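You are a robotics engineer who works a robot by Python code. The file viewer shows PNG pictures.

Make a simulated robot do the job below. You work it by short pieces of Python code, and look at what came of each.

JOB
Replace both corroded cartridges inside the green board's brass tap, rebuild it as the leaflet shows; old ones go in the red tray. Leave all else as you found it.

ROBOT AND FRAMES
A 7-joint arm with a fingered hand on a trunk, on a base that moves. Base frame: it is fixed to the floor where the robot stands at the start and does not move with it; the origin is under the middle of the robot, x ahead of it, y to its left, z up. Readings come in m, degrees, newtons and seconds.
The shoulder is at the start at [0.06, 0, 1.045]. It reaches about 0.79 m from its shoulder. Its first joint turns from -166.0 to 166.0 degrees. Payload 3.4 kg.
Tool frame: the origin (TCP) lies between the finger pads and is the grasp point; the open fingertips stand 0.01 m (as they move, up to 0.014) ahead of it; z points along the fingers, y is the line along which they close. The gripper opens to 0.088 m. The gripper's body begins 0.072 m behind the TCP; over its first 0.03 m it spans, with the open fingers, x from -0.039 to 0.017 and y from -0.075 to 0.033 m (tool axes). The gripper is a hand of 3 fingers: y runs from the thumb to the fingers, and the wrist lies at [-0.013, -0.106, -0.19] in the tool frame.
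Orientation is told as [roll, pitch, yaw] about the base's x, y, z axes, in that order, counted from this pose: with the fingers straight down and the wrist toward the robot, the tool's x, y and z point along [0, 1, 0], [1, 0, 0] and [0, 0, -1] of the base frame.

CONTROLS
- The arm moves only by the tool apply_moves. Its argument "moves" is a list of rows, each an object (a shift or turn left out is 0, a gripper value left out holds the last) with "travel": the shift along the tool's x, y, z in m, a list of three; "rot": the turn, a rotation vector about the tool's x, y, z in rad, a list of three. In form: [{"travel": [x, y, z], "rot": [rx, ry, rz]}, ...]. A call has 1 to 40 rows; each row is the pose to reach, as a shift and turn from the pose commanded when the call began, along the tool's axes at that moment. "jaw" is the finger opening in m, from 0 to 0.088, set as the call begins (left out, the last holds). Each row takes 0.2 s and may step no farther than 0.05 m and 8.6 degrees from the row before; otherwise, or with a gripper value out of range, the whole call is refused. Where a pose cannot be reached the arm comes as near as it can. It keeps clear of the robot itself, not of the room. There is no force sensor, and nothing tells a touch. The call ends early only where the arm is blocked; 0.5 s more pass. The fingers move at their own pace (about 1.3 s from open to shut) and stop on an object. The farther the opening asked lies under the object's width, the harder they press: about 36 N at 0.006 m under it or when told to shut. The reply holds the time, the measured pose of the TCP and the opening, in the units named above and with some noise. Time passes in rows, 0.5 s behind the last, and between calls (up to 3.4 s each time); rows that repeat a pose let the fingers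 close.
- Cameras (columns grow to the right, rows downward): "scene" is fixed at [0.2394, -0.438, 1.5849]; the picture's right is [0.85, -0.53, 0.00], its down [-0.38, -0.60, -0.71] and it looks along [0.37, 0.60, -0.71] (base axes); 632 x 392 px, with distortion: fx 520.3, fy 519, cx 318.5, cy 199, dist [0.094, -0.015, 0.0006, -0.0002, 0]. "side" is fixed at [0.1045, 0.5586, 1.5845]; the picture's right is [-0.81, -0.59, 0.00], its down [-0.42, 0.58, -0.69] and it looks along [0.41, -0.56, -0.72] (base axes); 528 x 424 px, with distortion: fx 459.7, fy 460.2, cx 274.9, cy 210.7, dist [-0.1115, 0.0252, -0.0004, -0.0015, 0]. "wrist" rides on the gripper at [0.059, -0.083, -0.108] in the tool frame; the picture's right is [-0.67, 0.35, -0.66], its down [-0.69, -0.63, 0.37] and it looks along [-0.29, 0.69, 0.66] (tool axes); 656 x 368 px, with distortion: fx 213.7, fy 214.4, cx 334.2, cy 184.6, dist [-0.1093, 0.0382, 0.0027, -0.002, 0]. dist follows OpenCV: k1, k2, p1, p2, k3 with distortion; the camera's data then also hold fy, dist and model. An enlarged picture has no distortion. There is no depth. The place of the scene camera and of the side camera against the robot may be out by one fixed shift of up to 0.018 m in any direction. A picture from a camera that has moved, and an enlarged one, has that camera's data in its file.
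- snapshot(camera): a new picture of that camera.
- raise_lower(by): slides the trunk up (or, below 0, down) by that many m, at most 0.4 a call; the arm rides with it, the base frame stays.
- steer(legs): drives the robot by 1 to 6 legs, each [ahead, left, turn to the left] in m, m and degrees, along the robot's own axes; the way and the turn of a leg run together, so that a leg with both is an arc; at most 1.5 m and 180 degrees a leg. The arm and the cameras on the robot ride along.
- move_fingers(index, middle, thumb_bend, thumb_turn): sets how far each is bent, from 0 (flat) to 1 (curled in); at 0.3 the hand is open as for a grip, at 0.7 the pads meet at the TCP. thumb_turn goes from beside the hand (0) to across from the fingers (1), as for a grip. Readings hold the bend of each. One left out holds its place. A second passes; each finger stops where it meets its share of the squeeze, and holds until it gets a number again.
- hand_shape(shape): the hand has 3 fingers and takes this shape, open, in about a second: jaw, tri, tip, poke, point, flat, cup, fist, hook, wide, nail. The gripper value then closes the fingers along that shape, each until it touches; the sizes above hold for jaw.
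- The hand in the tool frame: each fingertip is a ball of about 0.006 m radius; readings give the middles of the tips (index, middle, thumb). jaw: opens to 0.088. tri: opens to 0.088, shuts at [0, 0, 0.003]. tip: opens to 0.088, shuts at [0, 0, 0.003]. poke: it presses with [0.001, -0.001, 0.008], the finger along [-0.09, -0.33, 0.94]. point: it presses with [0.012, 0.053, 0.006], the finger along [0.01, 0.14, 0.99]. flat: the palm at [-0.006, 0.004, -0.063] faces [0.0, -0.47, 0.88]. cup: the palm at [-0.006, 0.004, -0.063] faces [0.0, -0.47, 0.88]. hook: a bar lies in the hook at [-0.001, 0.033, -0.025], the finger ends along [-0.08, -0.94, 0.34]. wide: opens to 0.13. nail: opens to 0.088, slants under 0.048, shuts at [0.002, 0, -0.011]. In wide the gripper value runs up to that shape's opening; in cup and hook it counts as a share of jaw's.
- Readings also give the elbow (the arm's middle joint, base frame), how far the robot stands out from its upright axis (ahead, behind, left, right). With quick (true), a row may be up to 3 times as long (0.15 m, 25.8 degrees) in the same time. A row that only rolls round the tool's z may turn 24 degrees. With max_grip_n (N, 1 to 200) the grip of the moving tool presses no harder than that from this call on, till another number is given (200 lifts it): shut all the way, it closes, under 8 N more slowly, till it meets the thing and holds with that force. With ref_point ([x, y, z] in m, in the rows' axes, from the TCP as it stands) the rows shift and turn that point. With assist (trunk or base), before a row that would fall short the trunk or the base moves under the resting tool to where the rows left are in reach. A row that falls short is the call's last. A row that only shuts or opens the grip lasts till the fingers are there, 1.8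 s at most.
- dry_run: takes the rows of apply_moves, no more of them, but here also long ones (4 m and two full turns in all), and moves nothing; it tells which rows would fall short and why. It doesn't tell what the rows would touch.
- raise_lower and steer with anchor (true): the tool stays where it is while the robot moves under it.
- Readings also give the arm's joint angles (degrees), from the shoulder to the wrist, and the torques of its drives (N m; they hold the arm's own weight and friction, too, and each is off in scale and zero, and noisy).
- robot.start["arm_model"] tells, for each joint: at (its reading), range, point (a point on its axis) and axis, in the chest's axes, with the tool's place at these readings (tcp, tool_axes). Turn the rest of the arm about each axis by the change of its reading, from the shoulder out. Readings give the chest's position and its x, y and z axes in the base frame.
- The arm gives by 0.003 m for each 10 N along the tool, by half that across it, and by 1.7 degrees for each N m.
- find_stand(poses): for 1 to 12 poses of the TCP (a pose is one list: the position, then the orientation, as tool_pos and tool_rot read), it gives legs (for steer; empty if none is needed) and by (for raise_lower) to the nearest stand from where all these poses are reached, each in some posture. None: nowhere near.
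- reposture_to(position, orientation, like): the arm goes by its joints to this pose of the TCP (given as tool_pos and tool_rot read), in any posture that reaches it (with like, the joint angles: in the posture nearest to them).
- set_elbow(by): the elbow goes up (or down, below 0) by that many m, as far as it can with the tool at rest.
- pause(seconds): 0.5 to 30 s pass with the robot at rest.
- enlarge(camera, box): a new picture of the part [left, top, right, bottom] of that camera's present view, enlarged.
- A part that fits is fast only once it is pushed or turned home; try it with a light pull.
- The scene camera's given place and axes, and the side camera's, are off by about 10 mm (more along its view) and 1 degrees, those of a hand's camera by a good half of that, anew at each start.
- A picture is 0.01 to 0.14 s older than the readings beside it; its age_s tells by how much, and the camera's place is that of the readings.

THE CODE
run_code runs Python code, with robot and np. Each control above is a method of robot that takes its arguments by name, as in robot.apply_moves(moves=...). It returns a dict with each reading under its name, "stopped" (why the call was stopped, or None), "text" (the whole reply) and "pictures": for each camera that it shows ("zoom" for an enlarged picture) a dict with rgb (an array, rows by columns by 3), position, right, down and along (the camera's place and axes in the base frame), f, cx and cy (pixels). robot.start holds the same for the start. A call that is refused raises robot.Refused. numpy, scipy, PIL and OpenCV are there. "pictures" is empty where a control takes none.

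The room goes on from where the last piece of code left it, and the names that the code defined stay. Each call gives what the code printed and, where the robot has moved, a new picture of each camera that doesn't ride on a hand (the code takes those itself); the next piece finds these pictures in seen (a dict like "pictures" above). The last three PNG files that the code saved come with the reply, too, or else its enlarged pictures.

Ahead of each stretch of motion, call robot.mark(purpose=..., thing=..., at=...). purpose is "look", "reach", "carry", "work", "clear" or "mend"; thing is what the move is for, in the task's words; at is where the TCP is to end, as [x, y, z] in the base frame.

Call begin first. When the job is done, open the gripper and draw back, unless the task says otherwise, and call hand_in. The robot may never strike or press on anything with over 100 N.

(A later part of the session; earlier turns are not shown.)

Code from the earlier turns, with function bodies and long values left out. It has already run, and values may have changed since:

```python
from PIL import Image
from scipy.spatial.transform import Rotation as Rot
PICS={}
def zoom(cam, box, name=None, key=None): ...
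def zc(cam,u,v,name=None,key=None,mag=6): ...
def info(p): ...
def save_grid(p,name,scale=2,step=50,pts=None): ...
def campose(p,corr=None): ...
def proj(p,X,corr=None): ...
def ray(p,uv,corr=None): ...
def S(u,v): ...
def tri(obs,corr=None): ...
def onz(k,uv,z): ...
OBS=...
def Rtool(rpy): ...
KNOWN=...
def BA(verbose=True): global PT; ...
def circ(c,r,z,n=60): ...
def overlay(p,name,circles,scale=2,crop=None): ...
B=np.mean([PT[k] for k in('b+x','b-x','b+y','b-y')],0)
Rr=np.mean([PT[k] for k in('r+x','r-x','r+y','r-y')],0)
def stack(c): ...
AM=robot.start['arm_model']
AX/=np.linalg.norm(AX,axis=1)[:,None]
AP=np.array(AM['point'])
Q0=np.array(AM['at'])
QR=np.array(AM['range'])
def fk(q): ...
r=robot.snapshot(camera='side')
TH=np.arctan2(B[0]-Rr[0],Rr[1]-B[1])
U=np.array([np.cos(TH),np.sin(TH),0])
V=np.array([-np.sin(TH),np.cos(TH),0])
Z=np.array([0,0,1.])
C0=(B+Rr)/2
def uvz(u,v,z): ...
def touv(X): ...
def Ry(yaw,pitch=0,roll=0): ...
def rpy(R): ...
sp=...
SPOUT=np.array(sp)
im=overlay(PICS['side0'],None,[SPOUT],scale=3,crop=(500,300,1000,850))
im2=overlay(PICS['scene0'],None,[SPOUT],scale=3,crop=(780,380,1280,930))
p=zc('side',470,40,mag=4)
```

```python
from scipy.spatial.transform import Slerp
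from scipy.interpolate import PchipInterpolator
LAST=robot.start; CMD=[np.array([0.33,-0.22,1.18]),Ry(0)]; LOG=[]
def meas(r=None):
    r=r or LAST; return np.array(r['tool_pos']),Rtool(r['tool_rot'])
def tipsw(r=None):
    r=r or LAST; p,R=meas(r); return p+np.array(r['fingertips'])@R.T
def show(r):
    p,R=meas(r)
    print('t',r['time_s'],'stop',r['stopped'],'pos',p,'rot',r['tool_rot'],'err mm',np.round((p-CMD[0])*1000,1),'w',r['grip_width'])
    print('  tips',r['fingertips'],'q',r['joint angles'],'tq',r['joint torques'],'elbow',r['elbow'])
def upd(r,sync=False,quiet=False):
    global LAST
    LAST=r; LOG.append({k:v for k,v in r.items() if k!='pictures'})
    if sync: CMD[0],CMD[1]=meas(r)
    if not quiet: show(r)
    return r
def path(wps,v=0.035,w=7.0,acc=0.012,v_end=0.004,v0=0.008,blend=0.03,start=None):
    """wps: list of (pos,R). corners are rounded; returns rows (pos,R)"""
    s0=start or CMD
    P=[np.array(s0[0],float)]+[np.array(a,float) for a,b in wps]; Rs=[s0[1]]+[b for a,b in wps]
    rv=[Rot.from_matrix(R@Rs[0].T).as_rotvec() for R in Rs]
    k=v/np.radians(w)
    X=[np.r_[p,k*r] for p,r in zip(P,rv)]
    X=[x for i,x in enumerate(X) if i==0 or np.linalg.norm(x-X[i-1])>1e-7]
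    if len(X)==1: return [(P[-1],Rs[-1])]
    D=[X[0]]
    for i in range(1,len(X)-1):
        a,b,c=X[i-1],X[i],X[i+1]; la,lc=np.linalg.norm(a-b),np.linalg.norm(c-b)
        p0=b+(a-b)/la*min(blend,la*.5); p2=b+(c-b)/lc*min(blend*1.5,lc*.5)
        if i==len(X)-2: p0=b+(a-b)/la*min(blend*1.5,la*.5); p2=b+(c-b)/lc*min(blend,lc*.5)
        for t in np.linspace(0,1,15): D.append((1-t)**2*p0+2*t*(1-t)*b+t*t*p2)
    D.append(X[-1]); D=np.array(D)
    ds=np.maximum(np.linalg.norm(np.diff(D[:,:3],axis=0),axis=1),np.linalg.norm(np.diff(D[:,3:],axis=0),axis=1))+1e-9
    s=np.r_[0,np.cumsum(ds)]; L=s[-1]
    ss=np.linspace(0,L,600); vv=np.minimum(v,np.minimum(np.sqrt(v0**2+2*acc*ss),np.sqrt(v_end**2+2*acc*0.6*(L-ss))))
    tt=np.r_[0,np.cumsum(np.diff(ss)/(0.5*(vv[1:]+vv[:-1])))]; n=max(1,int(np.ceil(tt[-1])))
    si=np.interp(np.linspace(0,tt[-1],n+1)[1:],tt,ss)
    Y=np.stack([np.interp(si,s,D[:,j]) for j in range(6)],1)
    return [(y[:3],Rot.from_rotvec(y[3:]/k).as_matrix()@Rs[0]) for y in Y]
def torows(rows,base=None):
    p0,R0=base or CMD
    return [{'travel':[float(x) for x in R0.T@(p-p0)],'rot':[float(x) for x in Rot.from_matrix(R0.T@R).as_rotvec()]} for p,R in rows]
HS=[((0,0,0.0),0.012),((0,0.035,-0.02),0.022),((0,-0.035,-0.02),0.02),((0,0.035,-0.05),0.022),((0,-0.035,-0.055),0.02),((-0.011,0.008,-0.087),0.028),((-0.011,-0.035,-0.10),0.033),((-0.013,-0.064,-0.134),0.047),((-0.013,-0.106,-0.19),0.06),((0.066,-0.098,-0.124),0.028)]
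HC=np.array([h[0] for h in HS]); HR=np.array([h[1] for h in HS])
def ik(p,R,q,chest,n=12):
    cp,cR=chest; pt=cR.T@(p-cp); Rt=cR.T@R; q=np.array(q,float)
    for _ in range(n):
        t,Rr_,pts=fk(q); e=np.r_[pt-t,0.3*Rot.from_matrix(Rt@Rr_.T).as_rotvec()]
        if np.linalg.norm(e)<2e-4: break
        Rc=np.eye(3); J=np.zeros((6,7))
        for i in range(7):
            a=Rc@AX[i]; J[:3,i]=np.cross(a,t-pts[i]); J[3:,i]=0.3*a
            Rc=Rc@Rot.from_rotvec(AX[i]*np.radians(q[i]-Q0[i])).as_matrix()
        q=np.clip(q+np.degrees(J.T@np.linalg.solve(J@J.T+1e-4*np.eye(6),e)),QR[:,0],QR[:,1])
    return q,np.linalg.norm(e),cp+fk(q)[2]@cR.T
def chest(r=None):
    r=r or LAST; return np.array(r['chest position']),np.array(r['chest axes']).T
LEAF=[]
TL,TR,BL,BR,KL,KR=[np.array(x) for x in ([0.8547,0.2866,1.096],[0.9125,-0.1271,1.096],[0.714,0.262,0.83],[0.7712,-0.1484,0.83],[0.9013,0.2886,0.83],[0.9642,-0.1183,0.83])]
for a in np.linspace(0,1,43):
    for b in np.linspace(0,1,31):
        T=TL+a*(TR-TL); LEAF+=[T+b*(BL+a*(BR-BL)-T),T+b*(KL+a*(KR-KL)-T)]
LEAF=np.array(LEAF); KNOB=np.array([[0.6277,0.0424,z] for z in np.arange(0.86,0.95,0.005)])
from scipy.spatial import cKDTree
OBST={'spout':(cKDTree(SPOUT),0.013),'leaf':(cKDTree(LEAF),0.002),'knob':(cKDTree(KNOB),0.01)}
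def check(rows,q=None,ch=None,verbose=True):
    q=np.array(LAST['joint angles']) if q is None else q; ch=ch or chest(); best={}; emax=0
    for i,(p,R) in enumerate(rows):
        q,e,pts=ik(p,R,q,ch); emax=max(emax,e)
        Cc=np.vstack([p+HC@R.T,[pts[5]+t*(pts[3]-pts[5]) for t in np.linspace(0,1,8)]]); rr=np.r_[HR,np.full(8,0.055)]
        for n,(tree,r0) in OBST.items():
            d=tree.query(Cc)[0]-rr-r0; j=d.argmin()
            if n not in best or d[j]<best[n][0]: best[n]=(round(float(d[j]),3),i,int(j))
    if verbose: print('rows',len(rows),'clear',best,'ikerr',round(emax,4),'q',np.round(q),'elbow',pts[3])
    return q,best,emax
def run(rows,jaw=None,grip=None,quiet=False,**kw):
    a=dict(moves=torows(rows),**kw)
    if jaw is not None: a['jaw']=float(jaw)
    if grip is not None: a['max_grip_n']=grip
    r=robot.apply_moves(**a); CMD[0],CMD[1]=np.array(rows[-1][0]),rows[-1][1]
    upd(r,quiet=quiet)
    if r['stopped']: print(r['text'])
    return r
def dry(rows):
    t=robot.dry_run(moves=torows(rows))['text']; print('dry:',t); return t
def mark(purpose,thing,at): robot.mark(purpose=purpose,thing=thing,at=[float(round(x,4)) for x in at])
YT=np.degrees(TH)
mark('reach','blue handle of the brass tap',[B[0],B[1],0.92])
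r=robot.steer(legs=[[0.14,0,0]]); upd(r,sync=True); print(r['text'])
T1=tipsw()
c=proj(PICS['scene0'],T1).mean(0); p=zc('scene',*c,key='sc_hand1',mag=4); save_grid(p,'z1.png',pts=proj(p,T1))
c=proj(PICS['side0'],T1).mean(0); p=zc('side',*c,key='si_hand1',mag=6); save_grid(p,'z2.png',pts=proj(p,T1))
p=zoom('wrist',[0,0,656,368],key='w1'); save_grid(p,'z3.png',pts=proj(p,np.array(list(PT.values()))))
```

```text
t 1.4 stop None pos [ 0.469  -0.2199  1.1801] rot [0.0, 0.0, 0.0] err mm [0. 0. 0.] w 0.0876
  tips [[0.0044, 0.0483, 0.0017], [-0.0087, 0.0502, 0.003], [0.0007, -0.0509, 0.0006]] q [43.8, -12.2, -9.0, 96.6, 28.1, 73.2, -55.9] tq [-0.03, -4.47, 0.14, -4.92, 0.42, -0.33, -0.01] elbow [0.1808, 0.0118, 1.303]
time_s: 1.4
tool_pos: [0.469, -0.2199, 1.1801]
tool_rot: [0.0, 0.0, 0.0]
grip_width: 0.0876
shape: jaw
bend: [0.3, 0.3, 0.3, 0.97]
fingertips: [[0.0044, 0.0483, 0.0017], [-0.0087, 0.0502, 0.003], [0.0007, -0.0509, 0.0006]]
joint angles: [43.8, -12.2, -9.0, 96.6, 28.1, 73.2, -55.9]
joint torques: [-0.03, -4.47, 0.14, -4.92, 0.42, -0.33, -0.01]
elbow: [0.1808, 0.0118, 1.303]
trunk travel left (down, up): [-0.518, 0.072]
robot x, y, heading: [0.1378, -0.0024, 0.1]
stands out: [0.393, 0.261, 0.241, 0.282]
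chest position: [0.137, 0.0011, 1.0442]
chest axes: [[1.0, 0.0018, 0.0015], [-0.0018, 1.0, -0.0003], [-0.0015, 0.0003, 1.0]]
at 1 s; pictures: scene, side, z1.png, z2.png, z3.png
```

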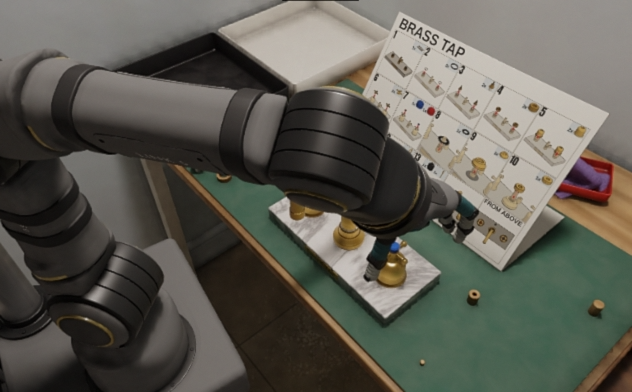

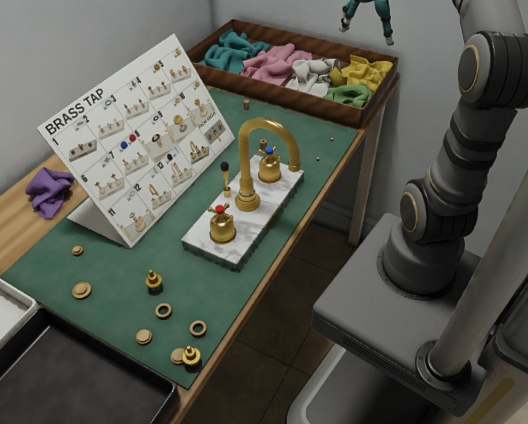

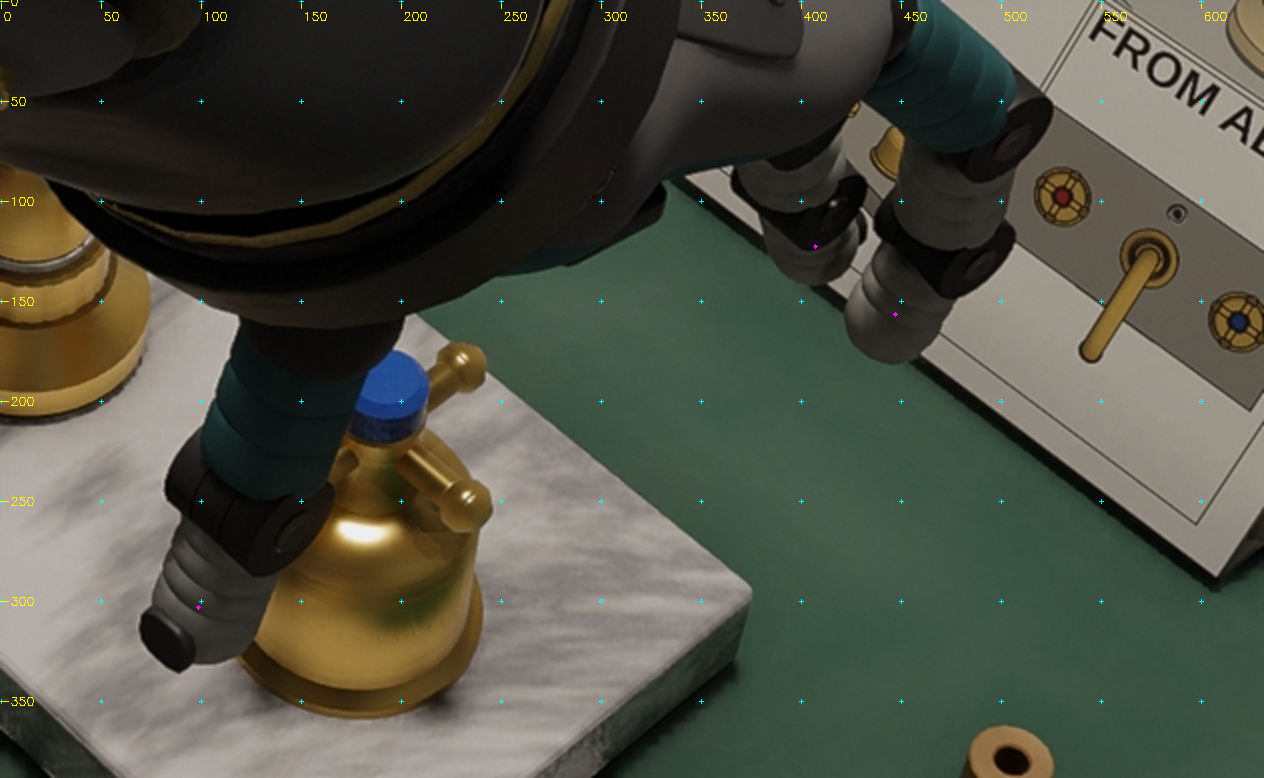

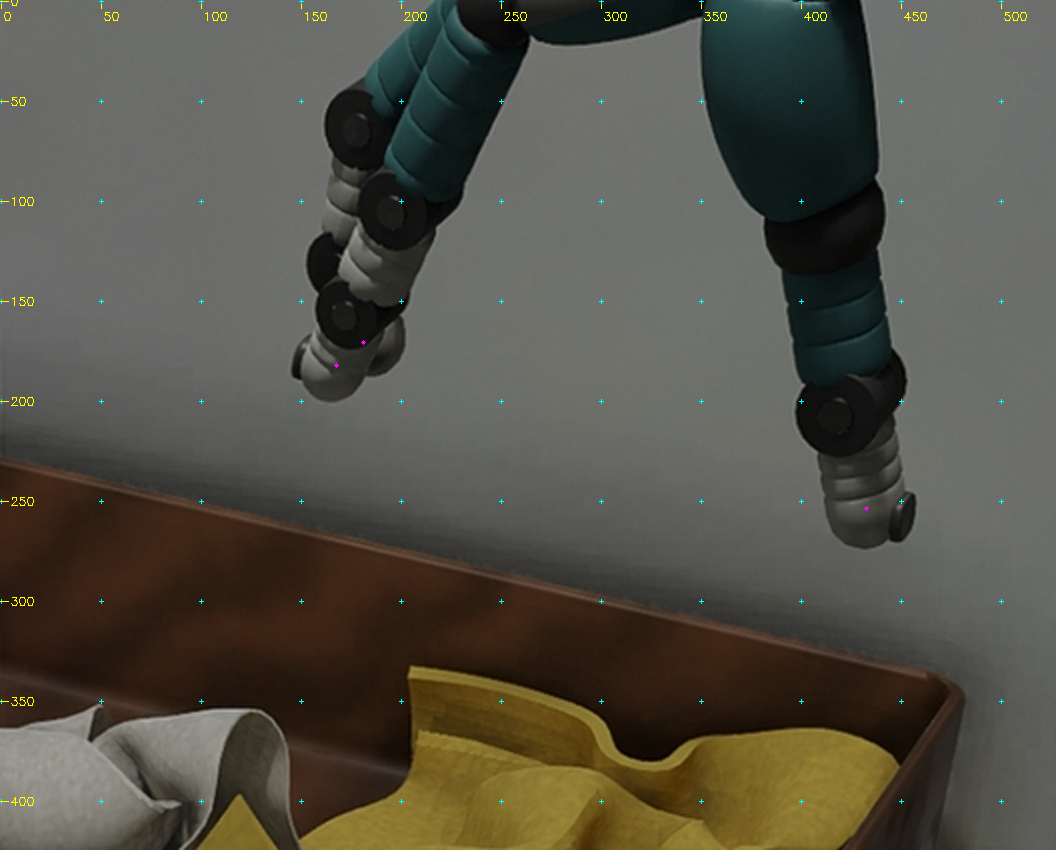

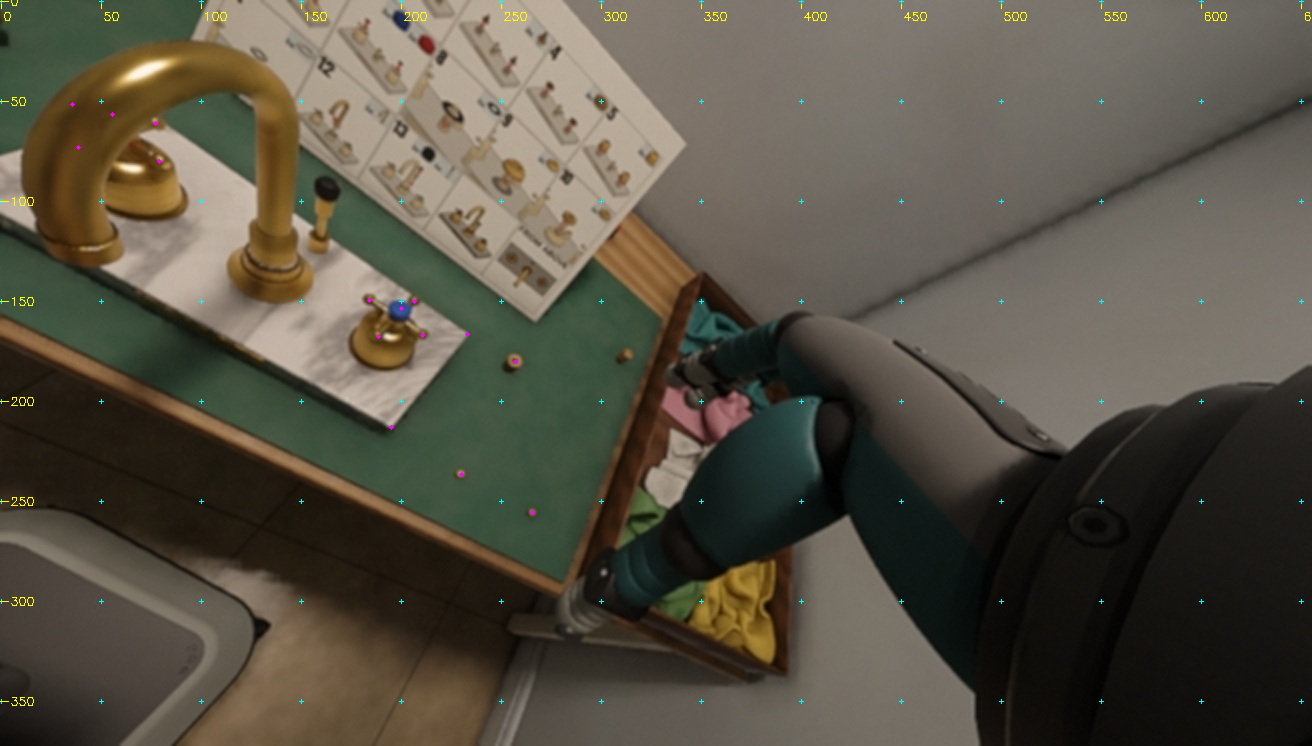

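```python
for X,a,b in zip(T1,[(813,240),(892,315),(203,607)],[(333,369),(372,343),(864,510)]):
    KNOWN+= [('sc_hand1',S(*a),X,0.0008),('si_hand1',S(*b),X,0.0008)]
BA(False)
def centres():
    global B,Rr
    B=np.mean([PT[k] for k in('b+x','b-x','b+y','b-y')],0); Rr=np.mean([PT[k] for k in('r+x','r-x','r+y','r-y')],0); print('B',B,'R',Rr)
centres()
def tcp_for(axis_xy,z,R,off):
    # off: where the part's axis lies in the tool frame (x,y)
    p=np.array([axis_xy[0],axis_xy[1],z],float); d=R@np.array([off[0],off[1],0]); return p-d
Rg=Ry(YT+45); offH=(-0.0012,-0.0025)
hov=tcp_for(B,0.955,Rg,offH)
rows=path([(hov+[0,0,0.06],Rg),(hov,Rg)]); check(rows); dry(rows)
```

```text
B [ 0.5932 -0.0655  0.9195] R [0.5636 0.1355 0.9195]
rows 12 clear {'spout': (0.044, 11, 1), 'leaf': (0.167, 11, 1), 'knob': (0.052, 11, 1)} ikerr 0.0001 q [  28.   15.    4.  109.   44.   56. -103.] elbow [ 0.2865 -0.0435  1.2877]
dry: every row is in reach
fingertips at the last pose, as now bent (base frame): [[0.621, -0.02, 0.953], [0.632, -0.028, 0.952], [0.566, -0.103, 0.954]]
at 1 s; pictures: scene, side
```

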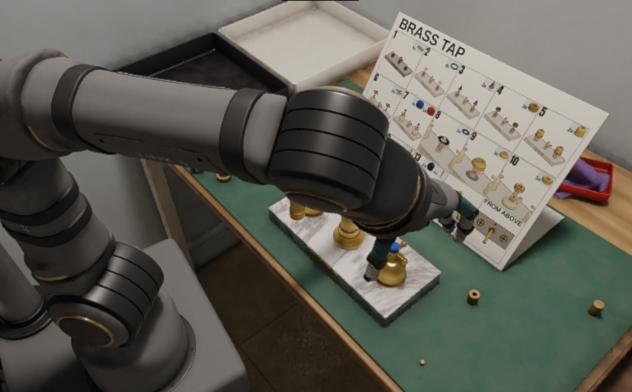

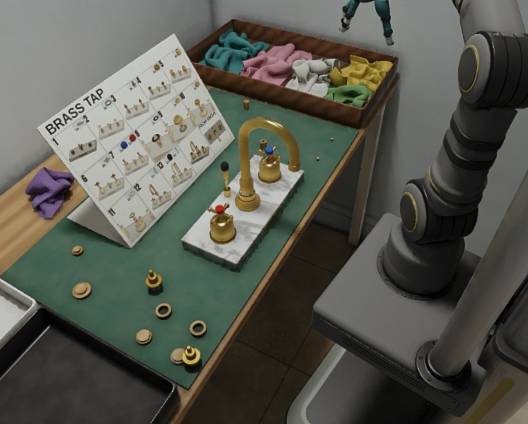

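```python
mark('reach','blue handle of the brass tap',tcp_for(B,0.92,Rg,offH))
r=run(rows,jaw=0.046)
def look(cam,X,key,name=None,mag=None,pts=None,circles=None):
    if cam=='wrist':
        p0=robot.snapshot(camera='wrist')['pictures']['wrist']; p0['cam']='wrist'
    else: p0=PICS[cam+'0']
    c=proj(p0,np.array(X,float)); p=zc(cam,c[0],c[1],key=key,mag=mag or (6 if cam!='wrist' else 3))
    P=[]
    if pts is not None: P.append(np.atleast_2d(pts))
    if circles is not None: P+=list(circles)
    if name: save_grid(p,name,pts=proj(p,np.vstack(P)) if P else None)
    return p
T2=tipsw(); bp=np.array([PT[k] for k in('b+x','b-x','b+y','b-y','bcap')])
look('wrist',B+[0,0,0.015],'w2','z1.png',pts=np.vstack([T2,bp]))
look('side',B+[0,0,0.015],'si2','z2.png',pts=np.vstack([T2,bp]))
look('scene',B+[0,0,0.015],'sc2','z3.png',pts=np.vstack([T2,bp]));
```

```text
t 4.4 stop None pos [ 0.5959 -0.0614  0.9556] rot [0.0, 0.1, 53.3] err mm [2.1 1.3 0.6] w 0.0448
  tips [[0.006, 0.0286, 0.0021], [-0.0083, 0.0283, 0.0029], [-0.0009, -0.029, 0.0027]] q [26.8, 14.7, 2.8, 108.8, 43.7, 56.4, -102.5] tq [0.12, -8.53, -0.01, -4.57, 0.34, 0.06, 0.04] elbow [0.2895, -0.0413, 1.2878]
at 4 s; pictures: scene, side, z1.png, z2.png, z3.png
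```

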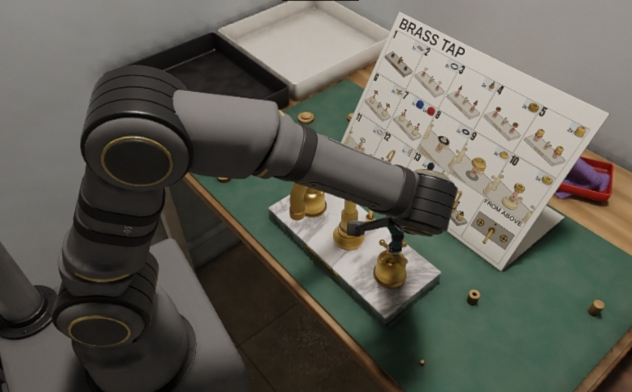

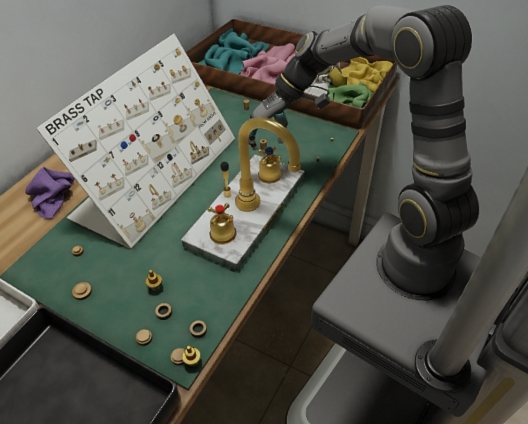

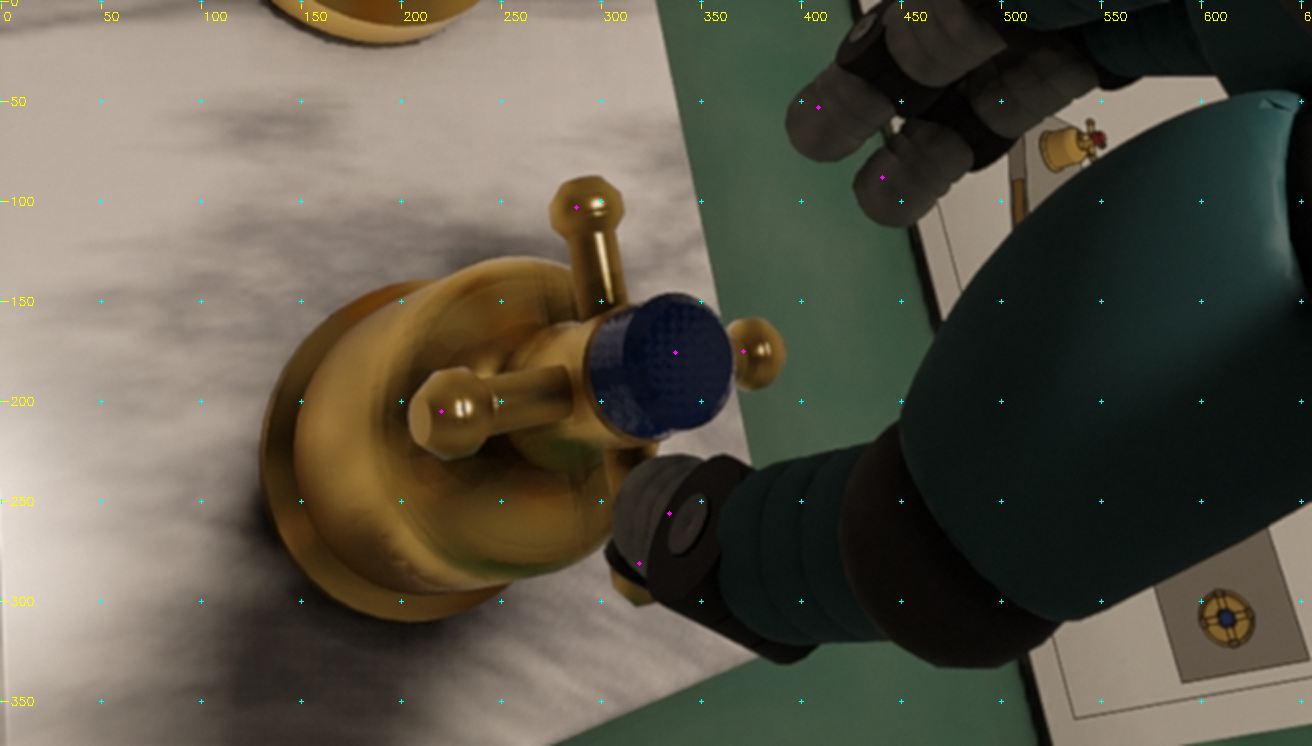

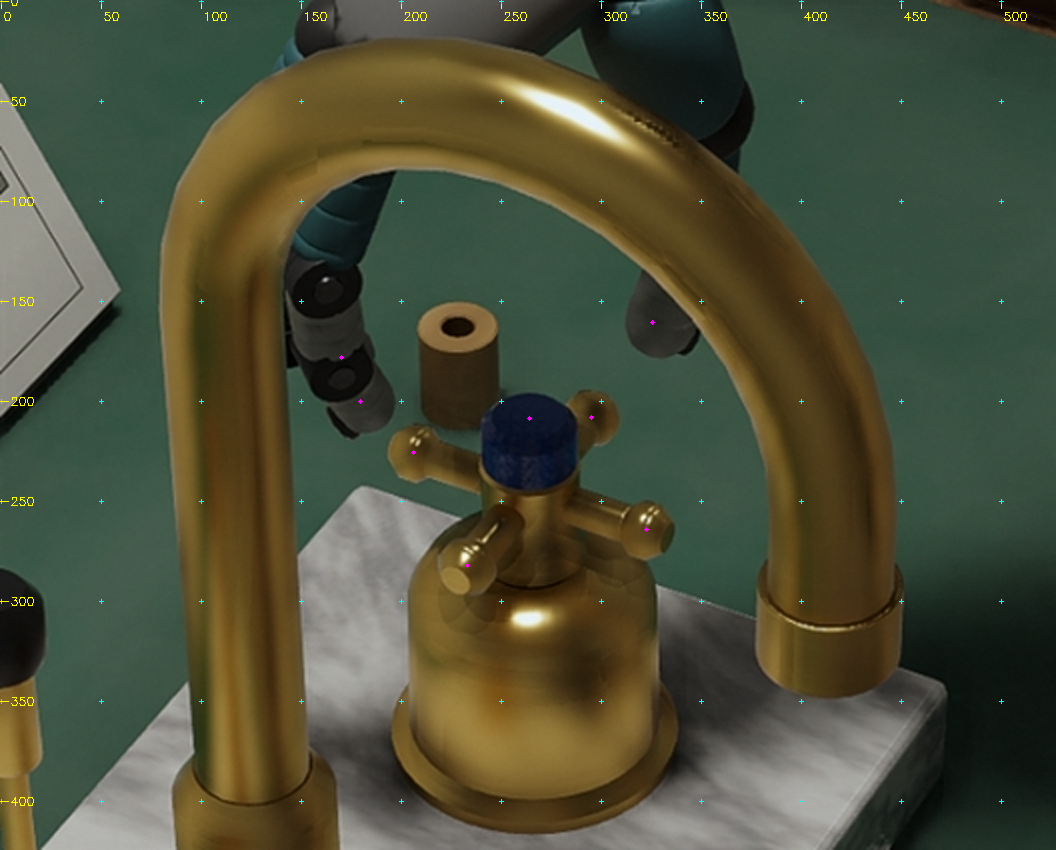

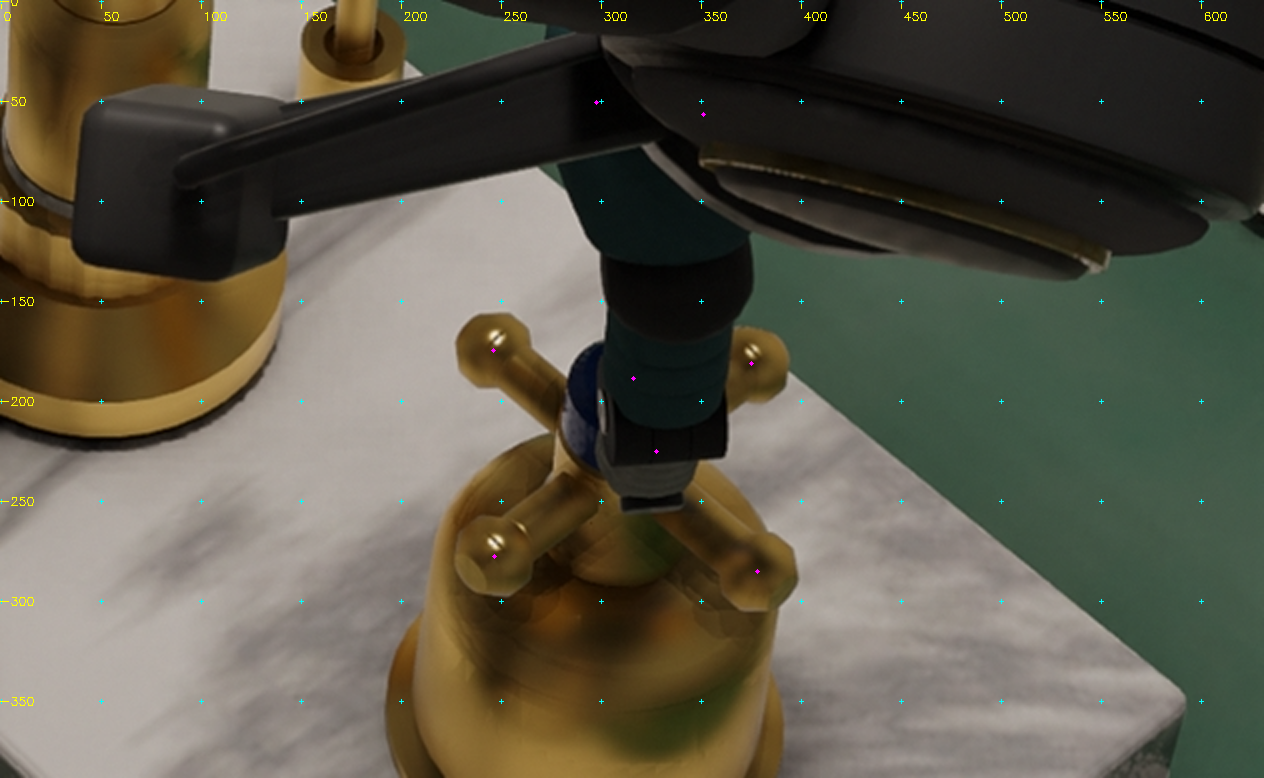

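```python
for X,a in zip(T2,[(828,120),(894,186),(672,513)]): KNOWN.append(('w2',S(*a),X,0.0005))
KNOWN+=[('si2',S(364,404),T2[0],0.0005),('si2',S(659,325),T2[2],0.0005),('sc2',S(652,452),T2[2],0.0007)]
OBS['b+y'].append(('w2',S(587,209))); OBS['b-x'].append(('w2',S(452,412))); OBS['b+x'].append(('w2',S(753,353)))
BA(); centres()
for i in range(4):
    p0=robot.snapshot(camera='wrist')['pictures']['wrist']; print(p0['position'],p0['along'],p0['age_s'])
```

```text
scene [-0.0093  0.0019 -0.002 ] [-1.8178 -0.3929  0.3595]
side [-0.0078  0.0067 -0.003 ] [-0.3507 -0.5261  0.0136]
wrist [ 0.0013 -0.0056 -0.0037] [-0.1171  0.0032  0.4703]
bcap [ 0.5936 -0.0648  0.9372] [0.0004 0.0004 0.0005]
b+y [ 0.5902 -0.0408  0.9198] [0.0004 0.0003 0.0006]
b+x [ 0.6186 -0.0613  0.9196] [0.0005 0.0004 0.0006]
b-x [ 0.5696 -0.0687  0.9197] [0.0004 0.0003 0.0005]
b-y [ 0.5974 -0.0893  0.9197] [0.0005 0.0004 0.0006]
r+x [0.589  0.1396 0.9197] [0.0008 0.0005 0.0006]
r-y [0.5678 0.1118 0.9198] [0.0007 0.0005 0.0006]
slab+x-y [ 0.6701 -0.1063  0.8563] [0.0008 0.0005 0.0008]
slab-x-y [ 0.5382 -0.1267  0.8557] [0.0006 0.0005 0.0008]
cartA [0.4336 0.3729 0.8845] [0.0013 0.0011 0.001 ]
cartB [0.5986 0.3022 0.8845] [0.0011 0.0007 0.0009]
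ring1 [0.4663 0.3226 0.8411] [0.0011 0.001  0.001 ]
ring2 [0.5436 0.334  0.8412] [0.0012 0.0008 0.001 ]
disc1 [0.5349 0.3932 0.8419] [0.0013 0.0009 0.0012]
tube [ 0.6899 -0.1653  0.8509] [0.001  0.0006 0.001 ]
peg1 [ 0.5493 -0.2062  0.8365] [0.0009 0.0006 0.001 ]
rcap [0.5643 0.1357 0.937 ] [0.0009 0.0007 0.0007]
r+y [0.5605 0.1606 0.92  ] [0.0009 0.0007 0.0007]
r-x [0.5402 0.1321 0.9196] [0.0008 0.0007 0.0006]
slab-x+y [0.4937 0.1785 0.856 ] [0.0009 0.001  0.0009]
peg2 [ 0.5621 -0.2947  0.8366] [0.0014 0.0013 0.0012]
rms 0.5787124593928168
('known', 'w2') -2.1
('known', 'w2') -2.1
('prior', 'scene') -2.1
B [ 0.5939 -0.0651  0.9197] R [0.5644 0.136  0.9198]
[ 0.5008 -0.093   1.065 ] [ 0.6423  0.3866 -0.6619] 0.022
[ 0.5008 -0.093   1.065 ] [ 0.6423  0.3866 -0.6619] 0.022
[ 0.5008 -0.093   1.065 ] [ 0.6423  0.3866 -0.6619] 0.022
[ 0.5008 -0.093   1.065 ] [ 0.6423  0.3866 -0.6619] 0.022
at 4 s; pictures: none, as the robot has not moved
```

```python
def sync(): CMD[0],CMD[1]=meas()
def hold(n=1): return [(CMD[0].copy(),CMD[1].copy())]*n
sync()
g=tcp_for(B,0.920,Rg,offH)
run(path([(g,Rg)],v=0.015,v_end=0.003))
run(hold(),jaw=0.0,grip=30)
def local(X,r=None):
    p,R=meas(r); return (np.array(X)-p)@R
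print('axis in tool',local([B[0],B[1],0.92]))
look('wrist',B,'w3','z1.png',pts=np.vstack([tipsw(),[PT[k] for k in('b+x','b-x','b+y','b-y','bcap')]]))
look('side',B,'si3','z2.png',pts=tipsw());
```

```text
t 5.7 stop None pos [ 0.5932 -0.0637  0.9191] rot [-0.1, 0.1, 53.3] err mm [-1.3 -1.4 -0.9] w 0.0448
  tips [[0.006, 0.0286, 0.0021], [-0.0083, 0.0283, 0.0029], [-0.0009, -0.029, 0.0027]] q [27.6, 18.3, 3.4, 111.4, 46.5, 52.0, -108.0] tq [0.54, -8.39, 0.03, -4.19, 0.35, 0.06, 0.0] elbow [0.3047, -0.0514, 1.2808]
t 7.7 stop None pos [ 0.5932 -0.0632  0.9174] rot [0.0, -0.1, 54.0] err mm [-1.3 -0.9 -2.6] w 0.0142
  tips [[0.0042, 0.0109, 0.0018], [-0.0103, 0.012, 0.0022], [0.0009, -0.0121, 0.002]] q [27.8, 18.8, 3.4, 111.2, 46.5, 52.4, -108.7] tq [0.04, -10.71, 1.32, -6.92, 1.28, 0.26, 0.03] elbow [0.3055, -0.0525, 1.2809]
axis in tool [-0.0017 -0.0011 -0.0026]
at 8 s; pictures: scene, side, z1.png, z2.png
```

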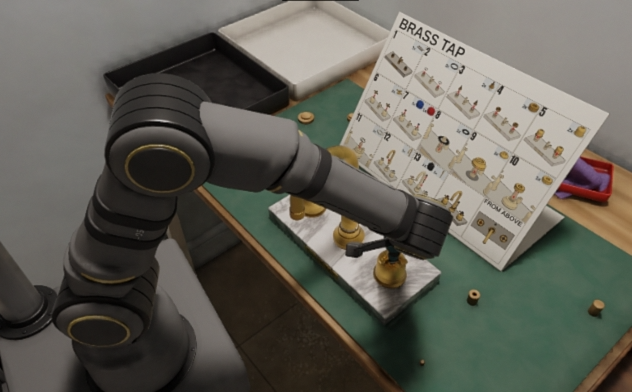

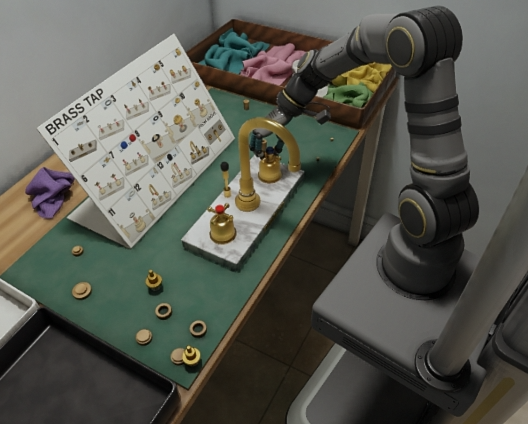

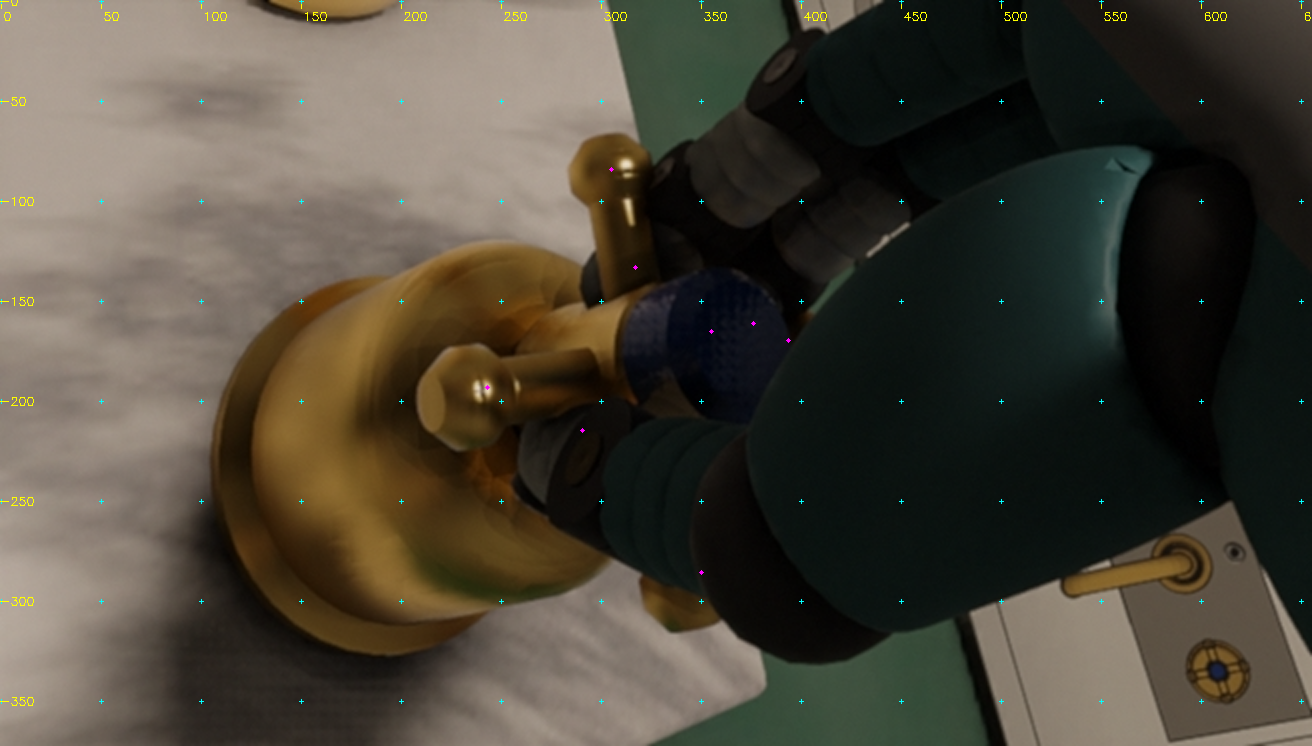

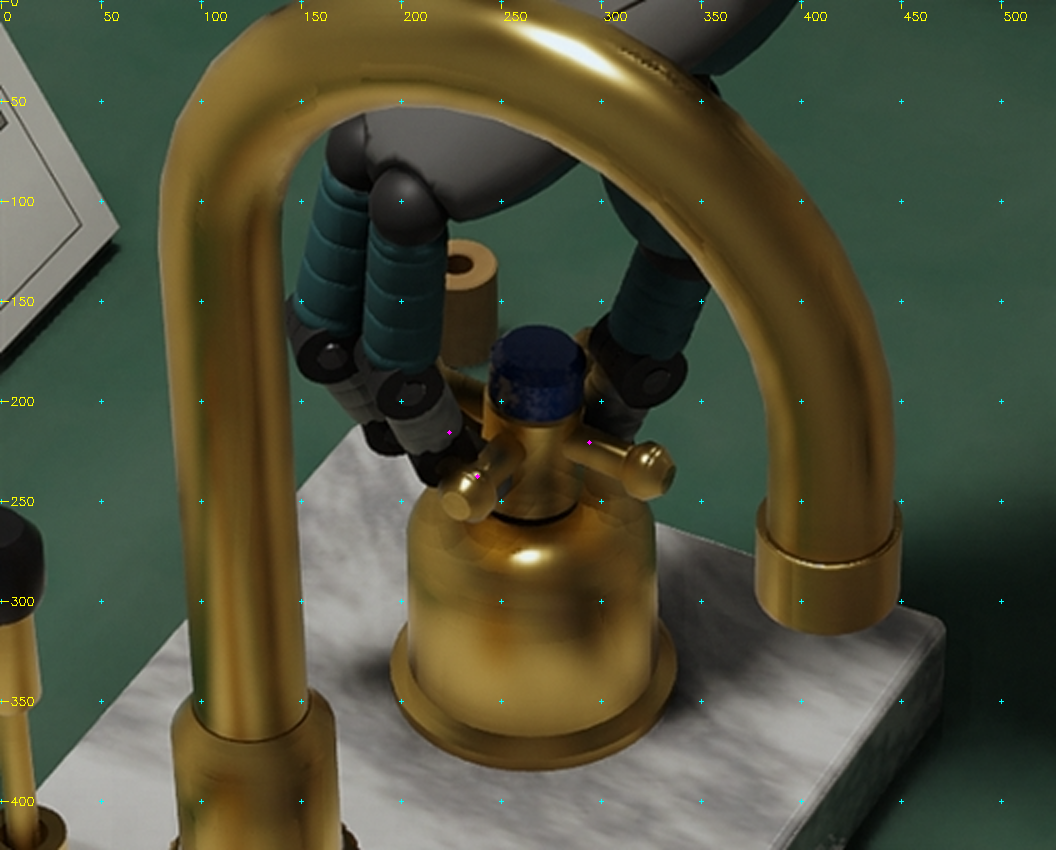

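```python
# go back to the true commanded chain (the earlier 2 mm was only lag)
CMD[0]=CMD[0]-np.array([0.0021,0.0013,0.0006])*0.8
mark('work','blue handle: pull it off the stem',CMD[0]+[0,0,0.03])
run(path([(CMD[0]+[0,0,0.009],CMD[1])],v=0.003,v0=0.003,v_end=0.003))
look('wrist',B,'w4','z1.png',pts=tipsw())
look('side',B,'si4','z2.png',pts=tipsw());
```

```text
t 8.9 stop None pos [ 0.5925 -0.0642  0.9263] rot [0.0, -0.2, 53.8] err mm [-0.3 -0.8 -2.2] w 0.0122
  tips [[0.0041, 0.0099, 0.0024], [-0.0087, 0.0109, 0.0034], [0.0009, -0.0121, 0.002]] q [27.9, 17.7, 3.2, 110.8, 46.2, 53.5, -107.7] tq [-0.21, -9.88, 0.64, -5.7, 0.73, 0.11, 0.05] elbow [0.3008, -0.0481, 1.2817]
at 9 s; pictures: scene, side, z1.png, z2.png
```

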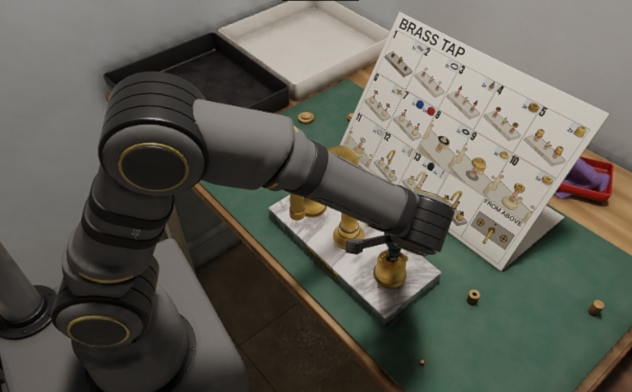

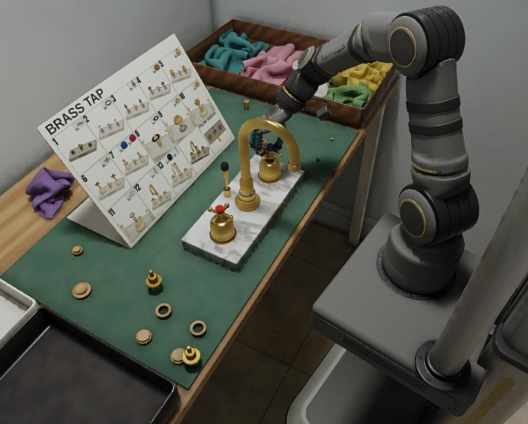

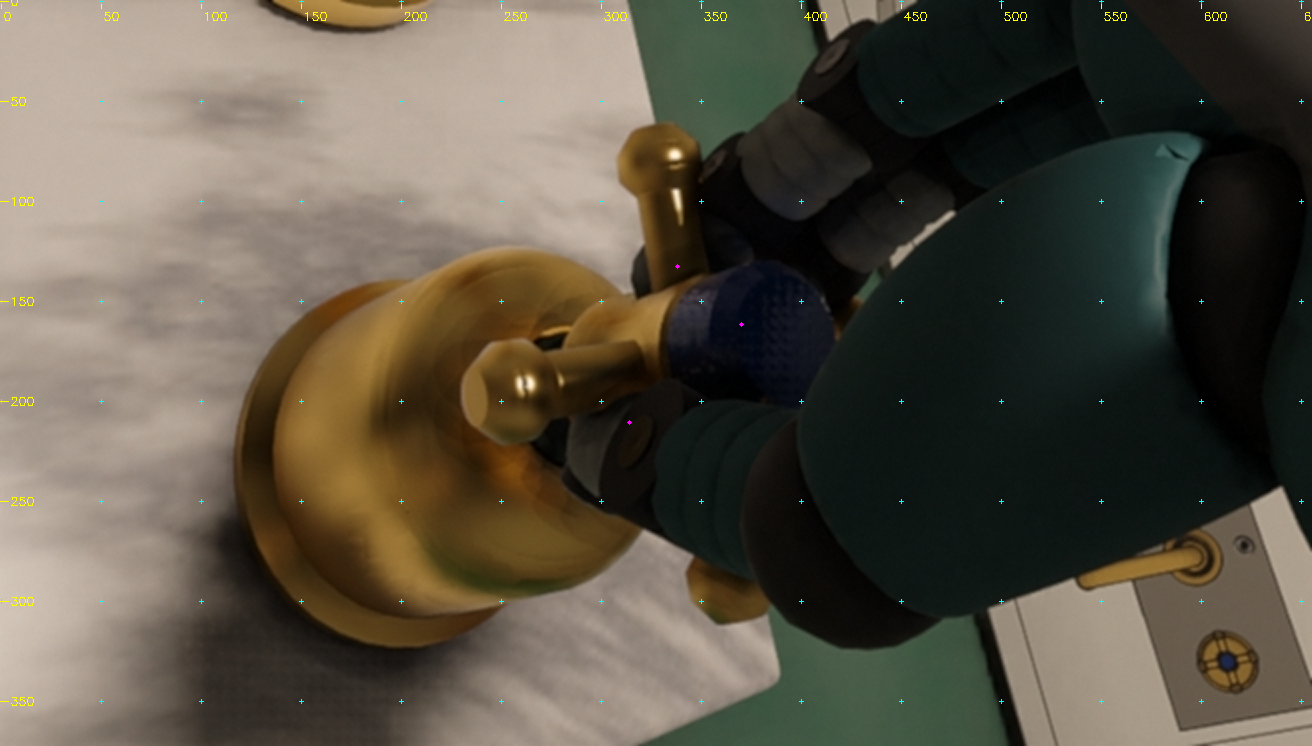

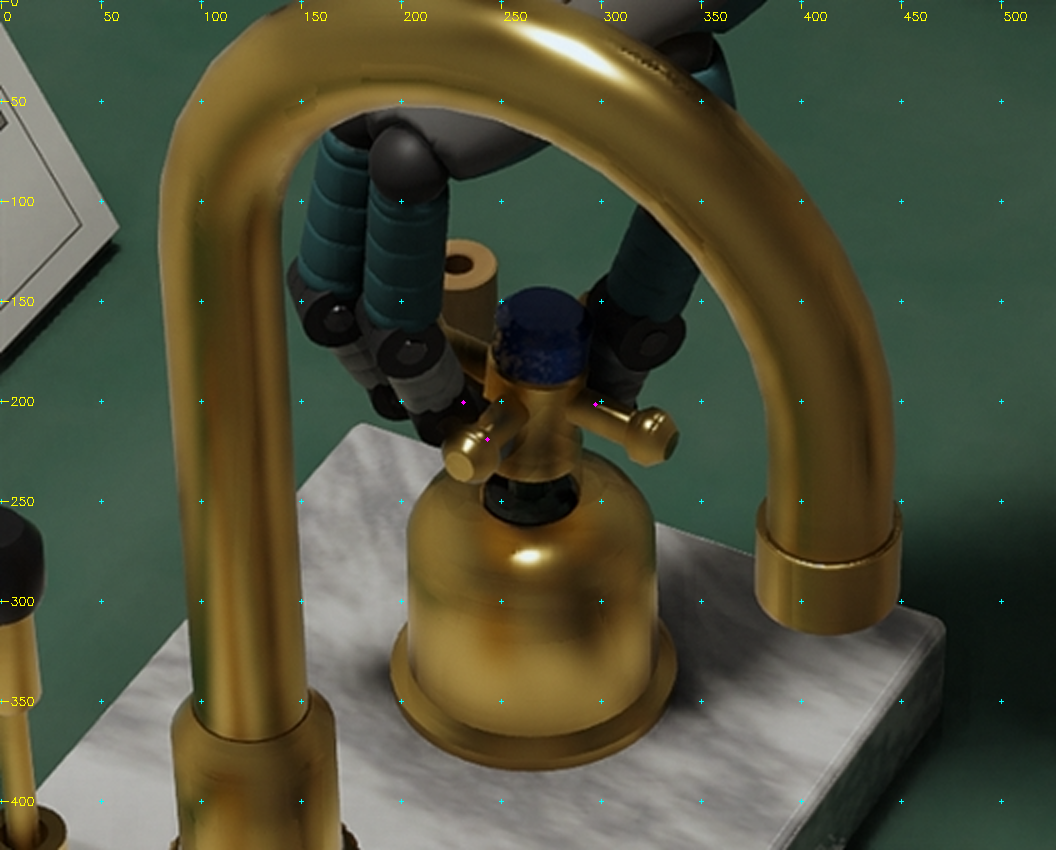

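```python
PARK={'bH':uvz(0.02,-0.31,0),'bB':uvz(0.115,-0.285,0),'bN':uvz(0.015,-0.215,0)}
ph=tcp_for(PARK['bH'],0.86,Rg,(-0.0017,-0.001))
mark('carry','blue handle with its cap',ph-[0,0,0.015])
run(path([(CMD[0]+[0,0,0.014],CMD[1])],v=0.006,v0=0.004,v_end=0.006)+path([(CMD[0]+[0,0,0.05],CMD[1]),(ph+[0,0,0.07],Rg),(ph,Rg)],v=0.03,start=(CMD[0]+[0,0,0.014],CMD[1])))
p,R=meas()
look('wrist',p,'w5','z1.png',pts=tipsw())
look('side',p,'si5','z2.png',pts=tipsw());look('scene',p,'sc5','z3.png',pts=tipsw());
```

```text
t 12.5 stop None pos [ 0.6452 -0.2657  0.8596] rot [0.0, -0.2, 53.8] err mm [ 2.8  1.3 -0.4] w 0.0123
  tips [[0.0041, 0.0099, 0.0024], [-0.0082, 0.012, 0.0026], [-0.0019, -0.0117, 0.0014]] q [41.9, 57.8, -1.5, 58.1, 40.2, 73.7, -111.6] tq [0.14, -13.89, 0.24, -5.03, 0.45, 0.14, 0.0] elbow [0.377, -0.1585, 1.1538]
at 13 s; pictures: scene, side, z1.png, z2.png, z3.png
```

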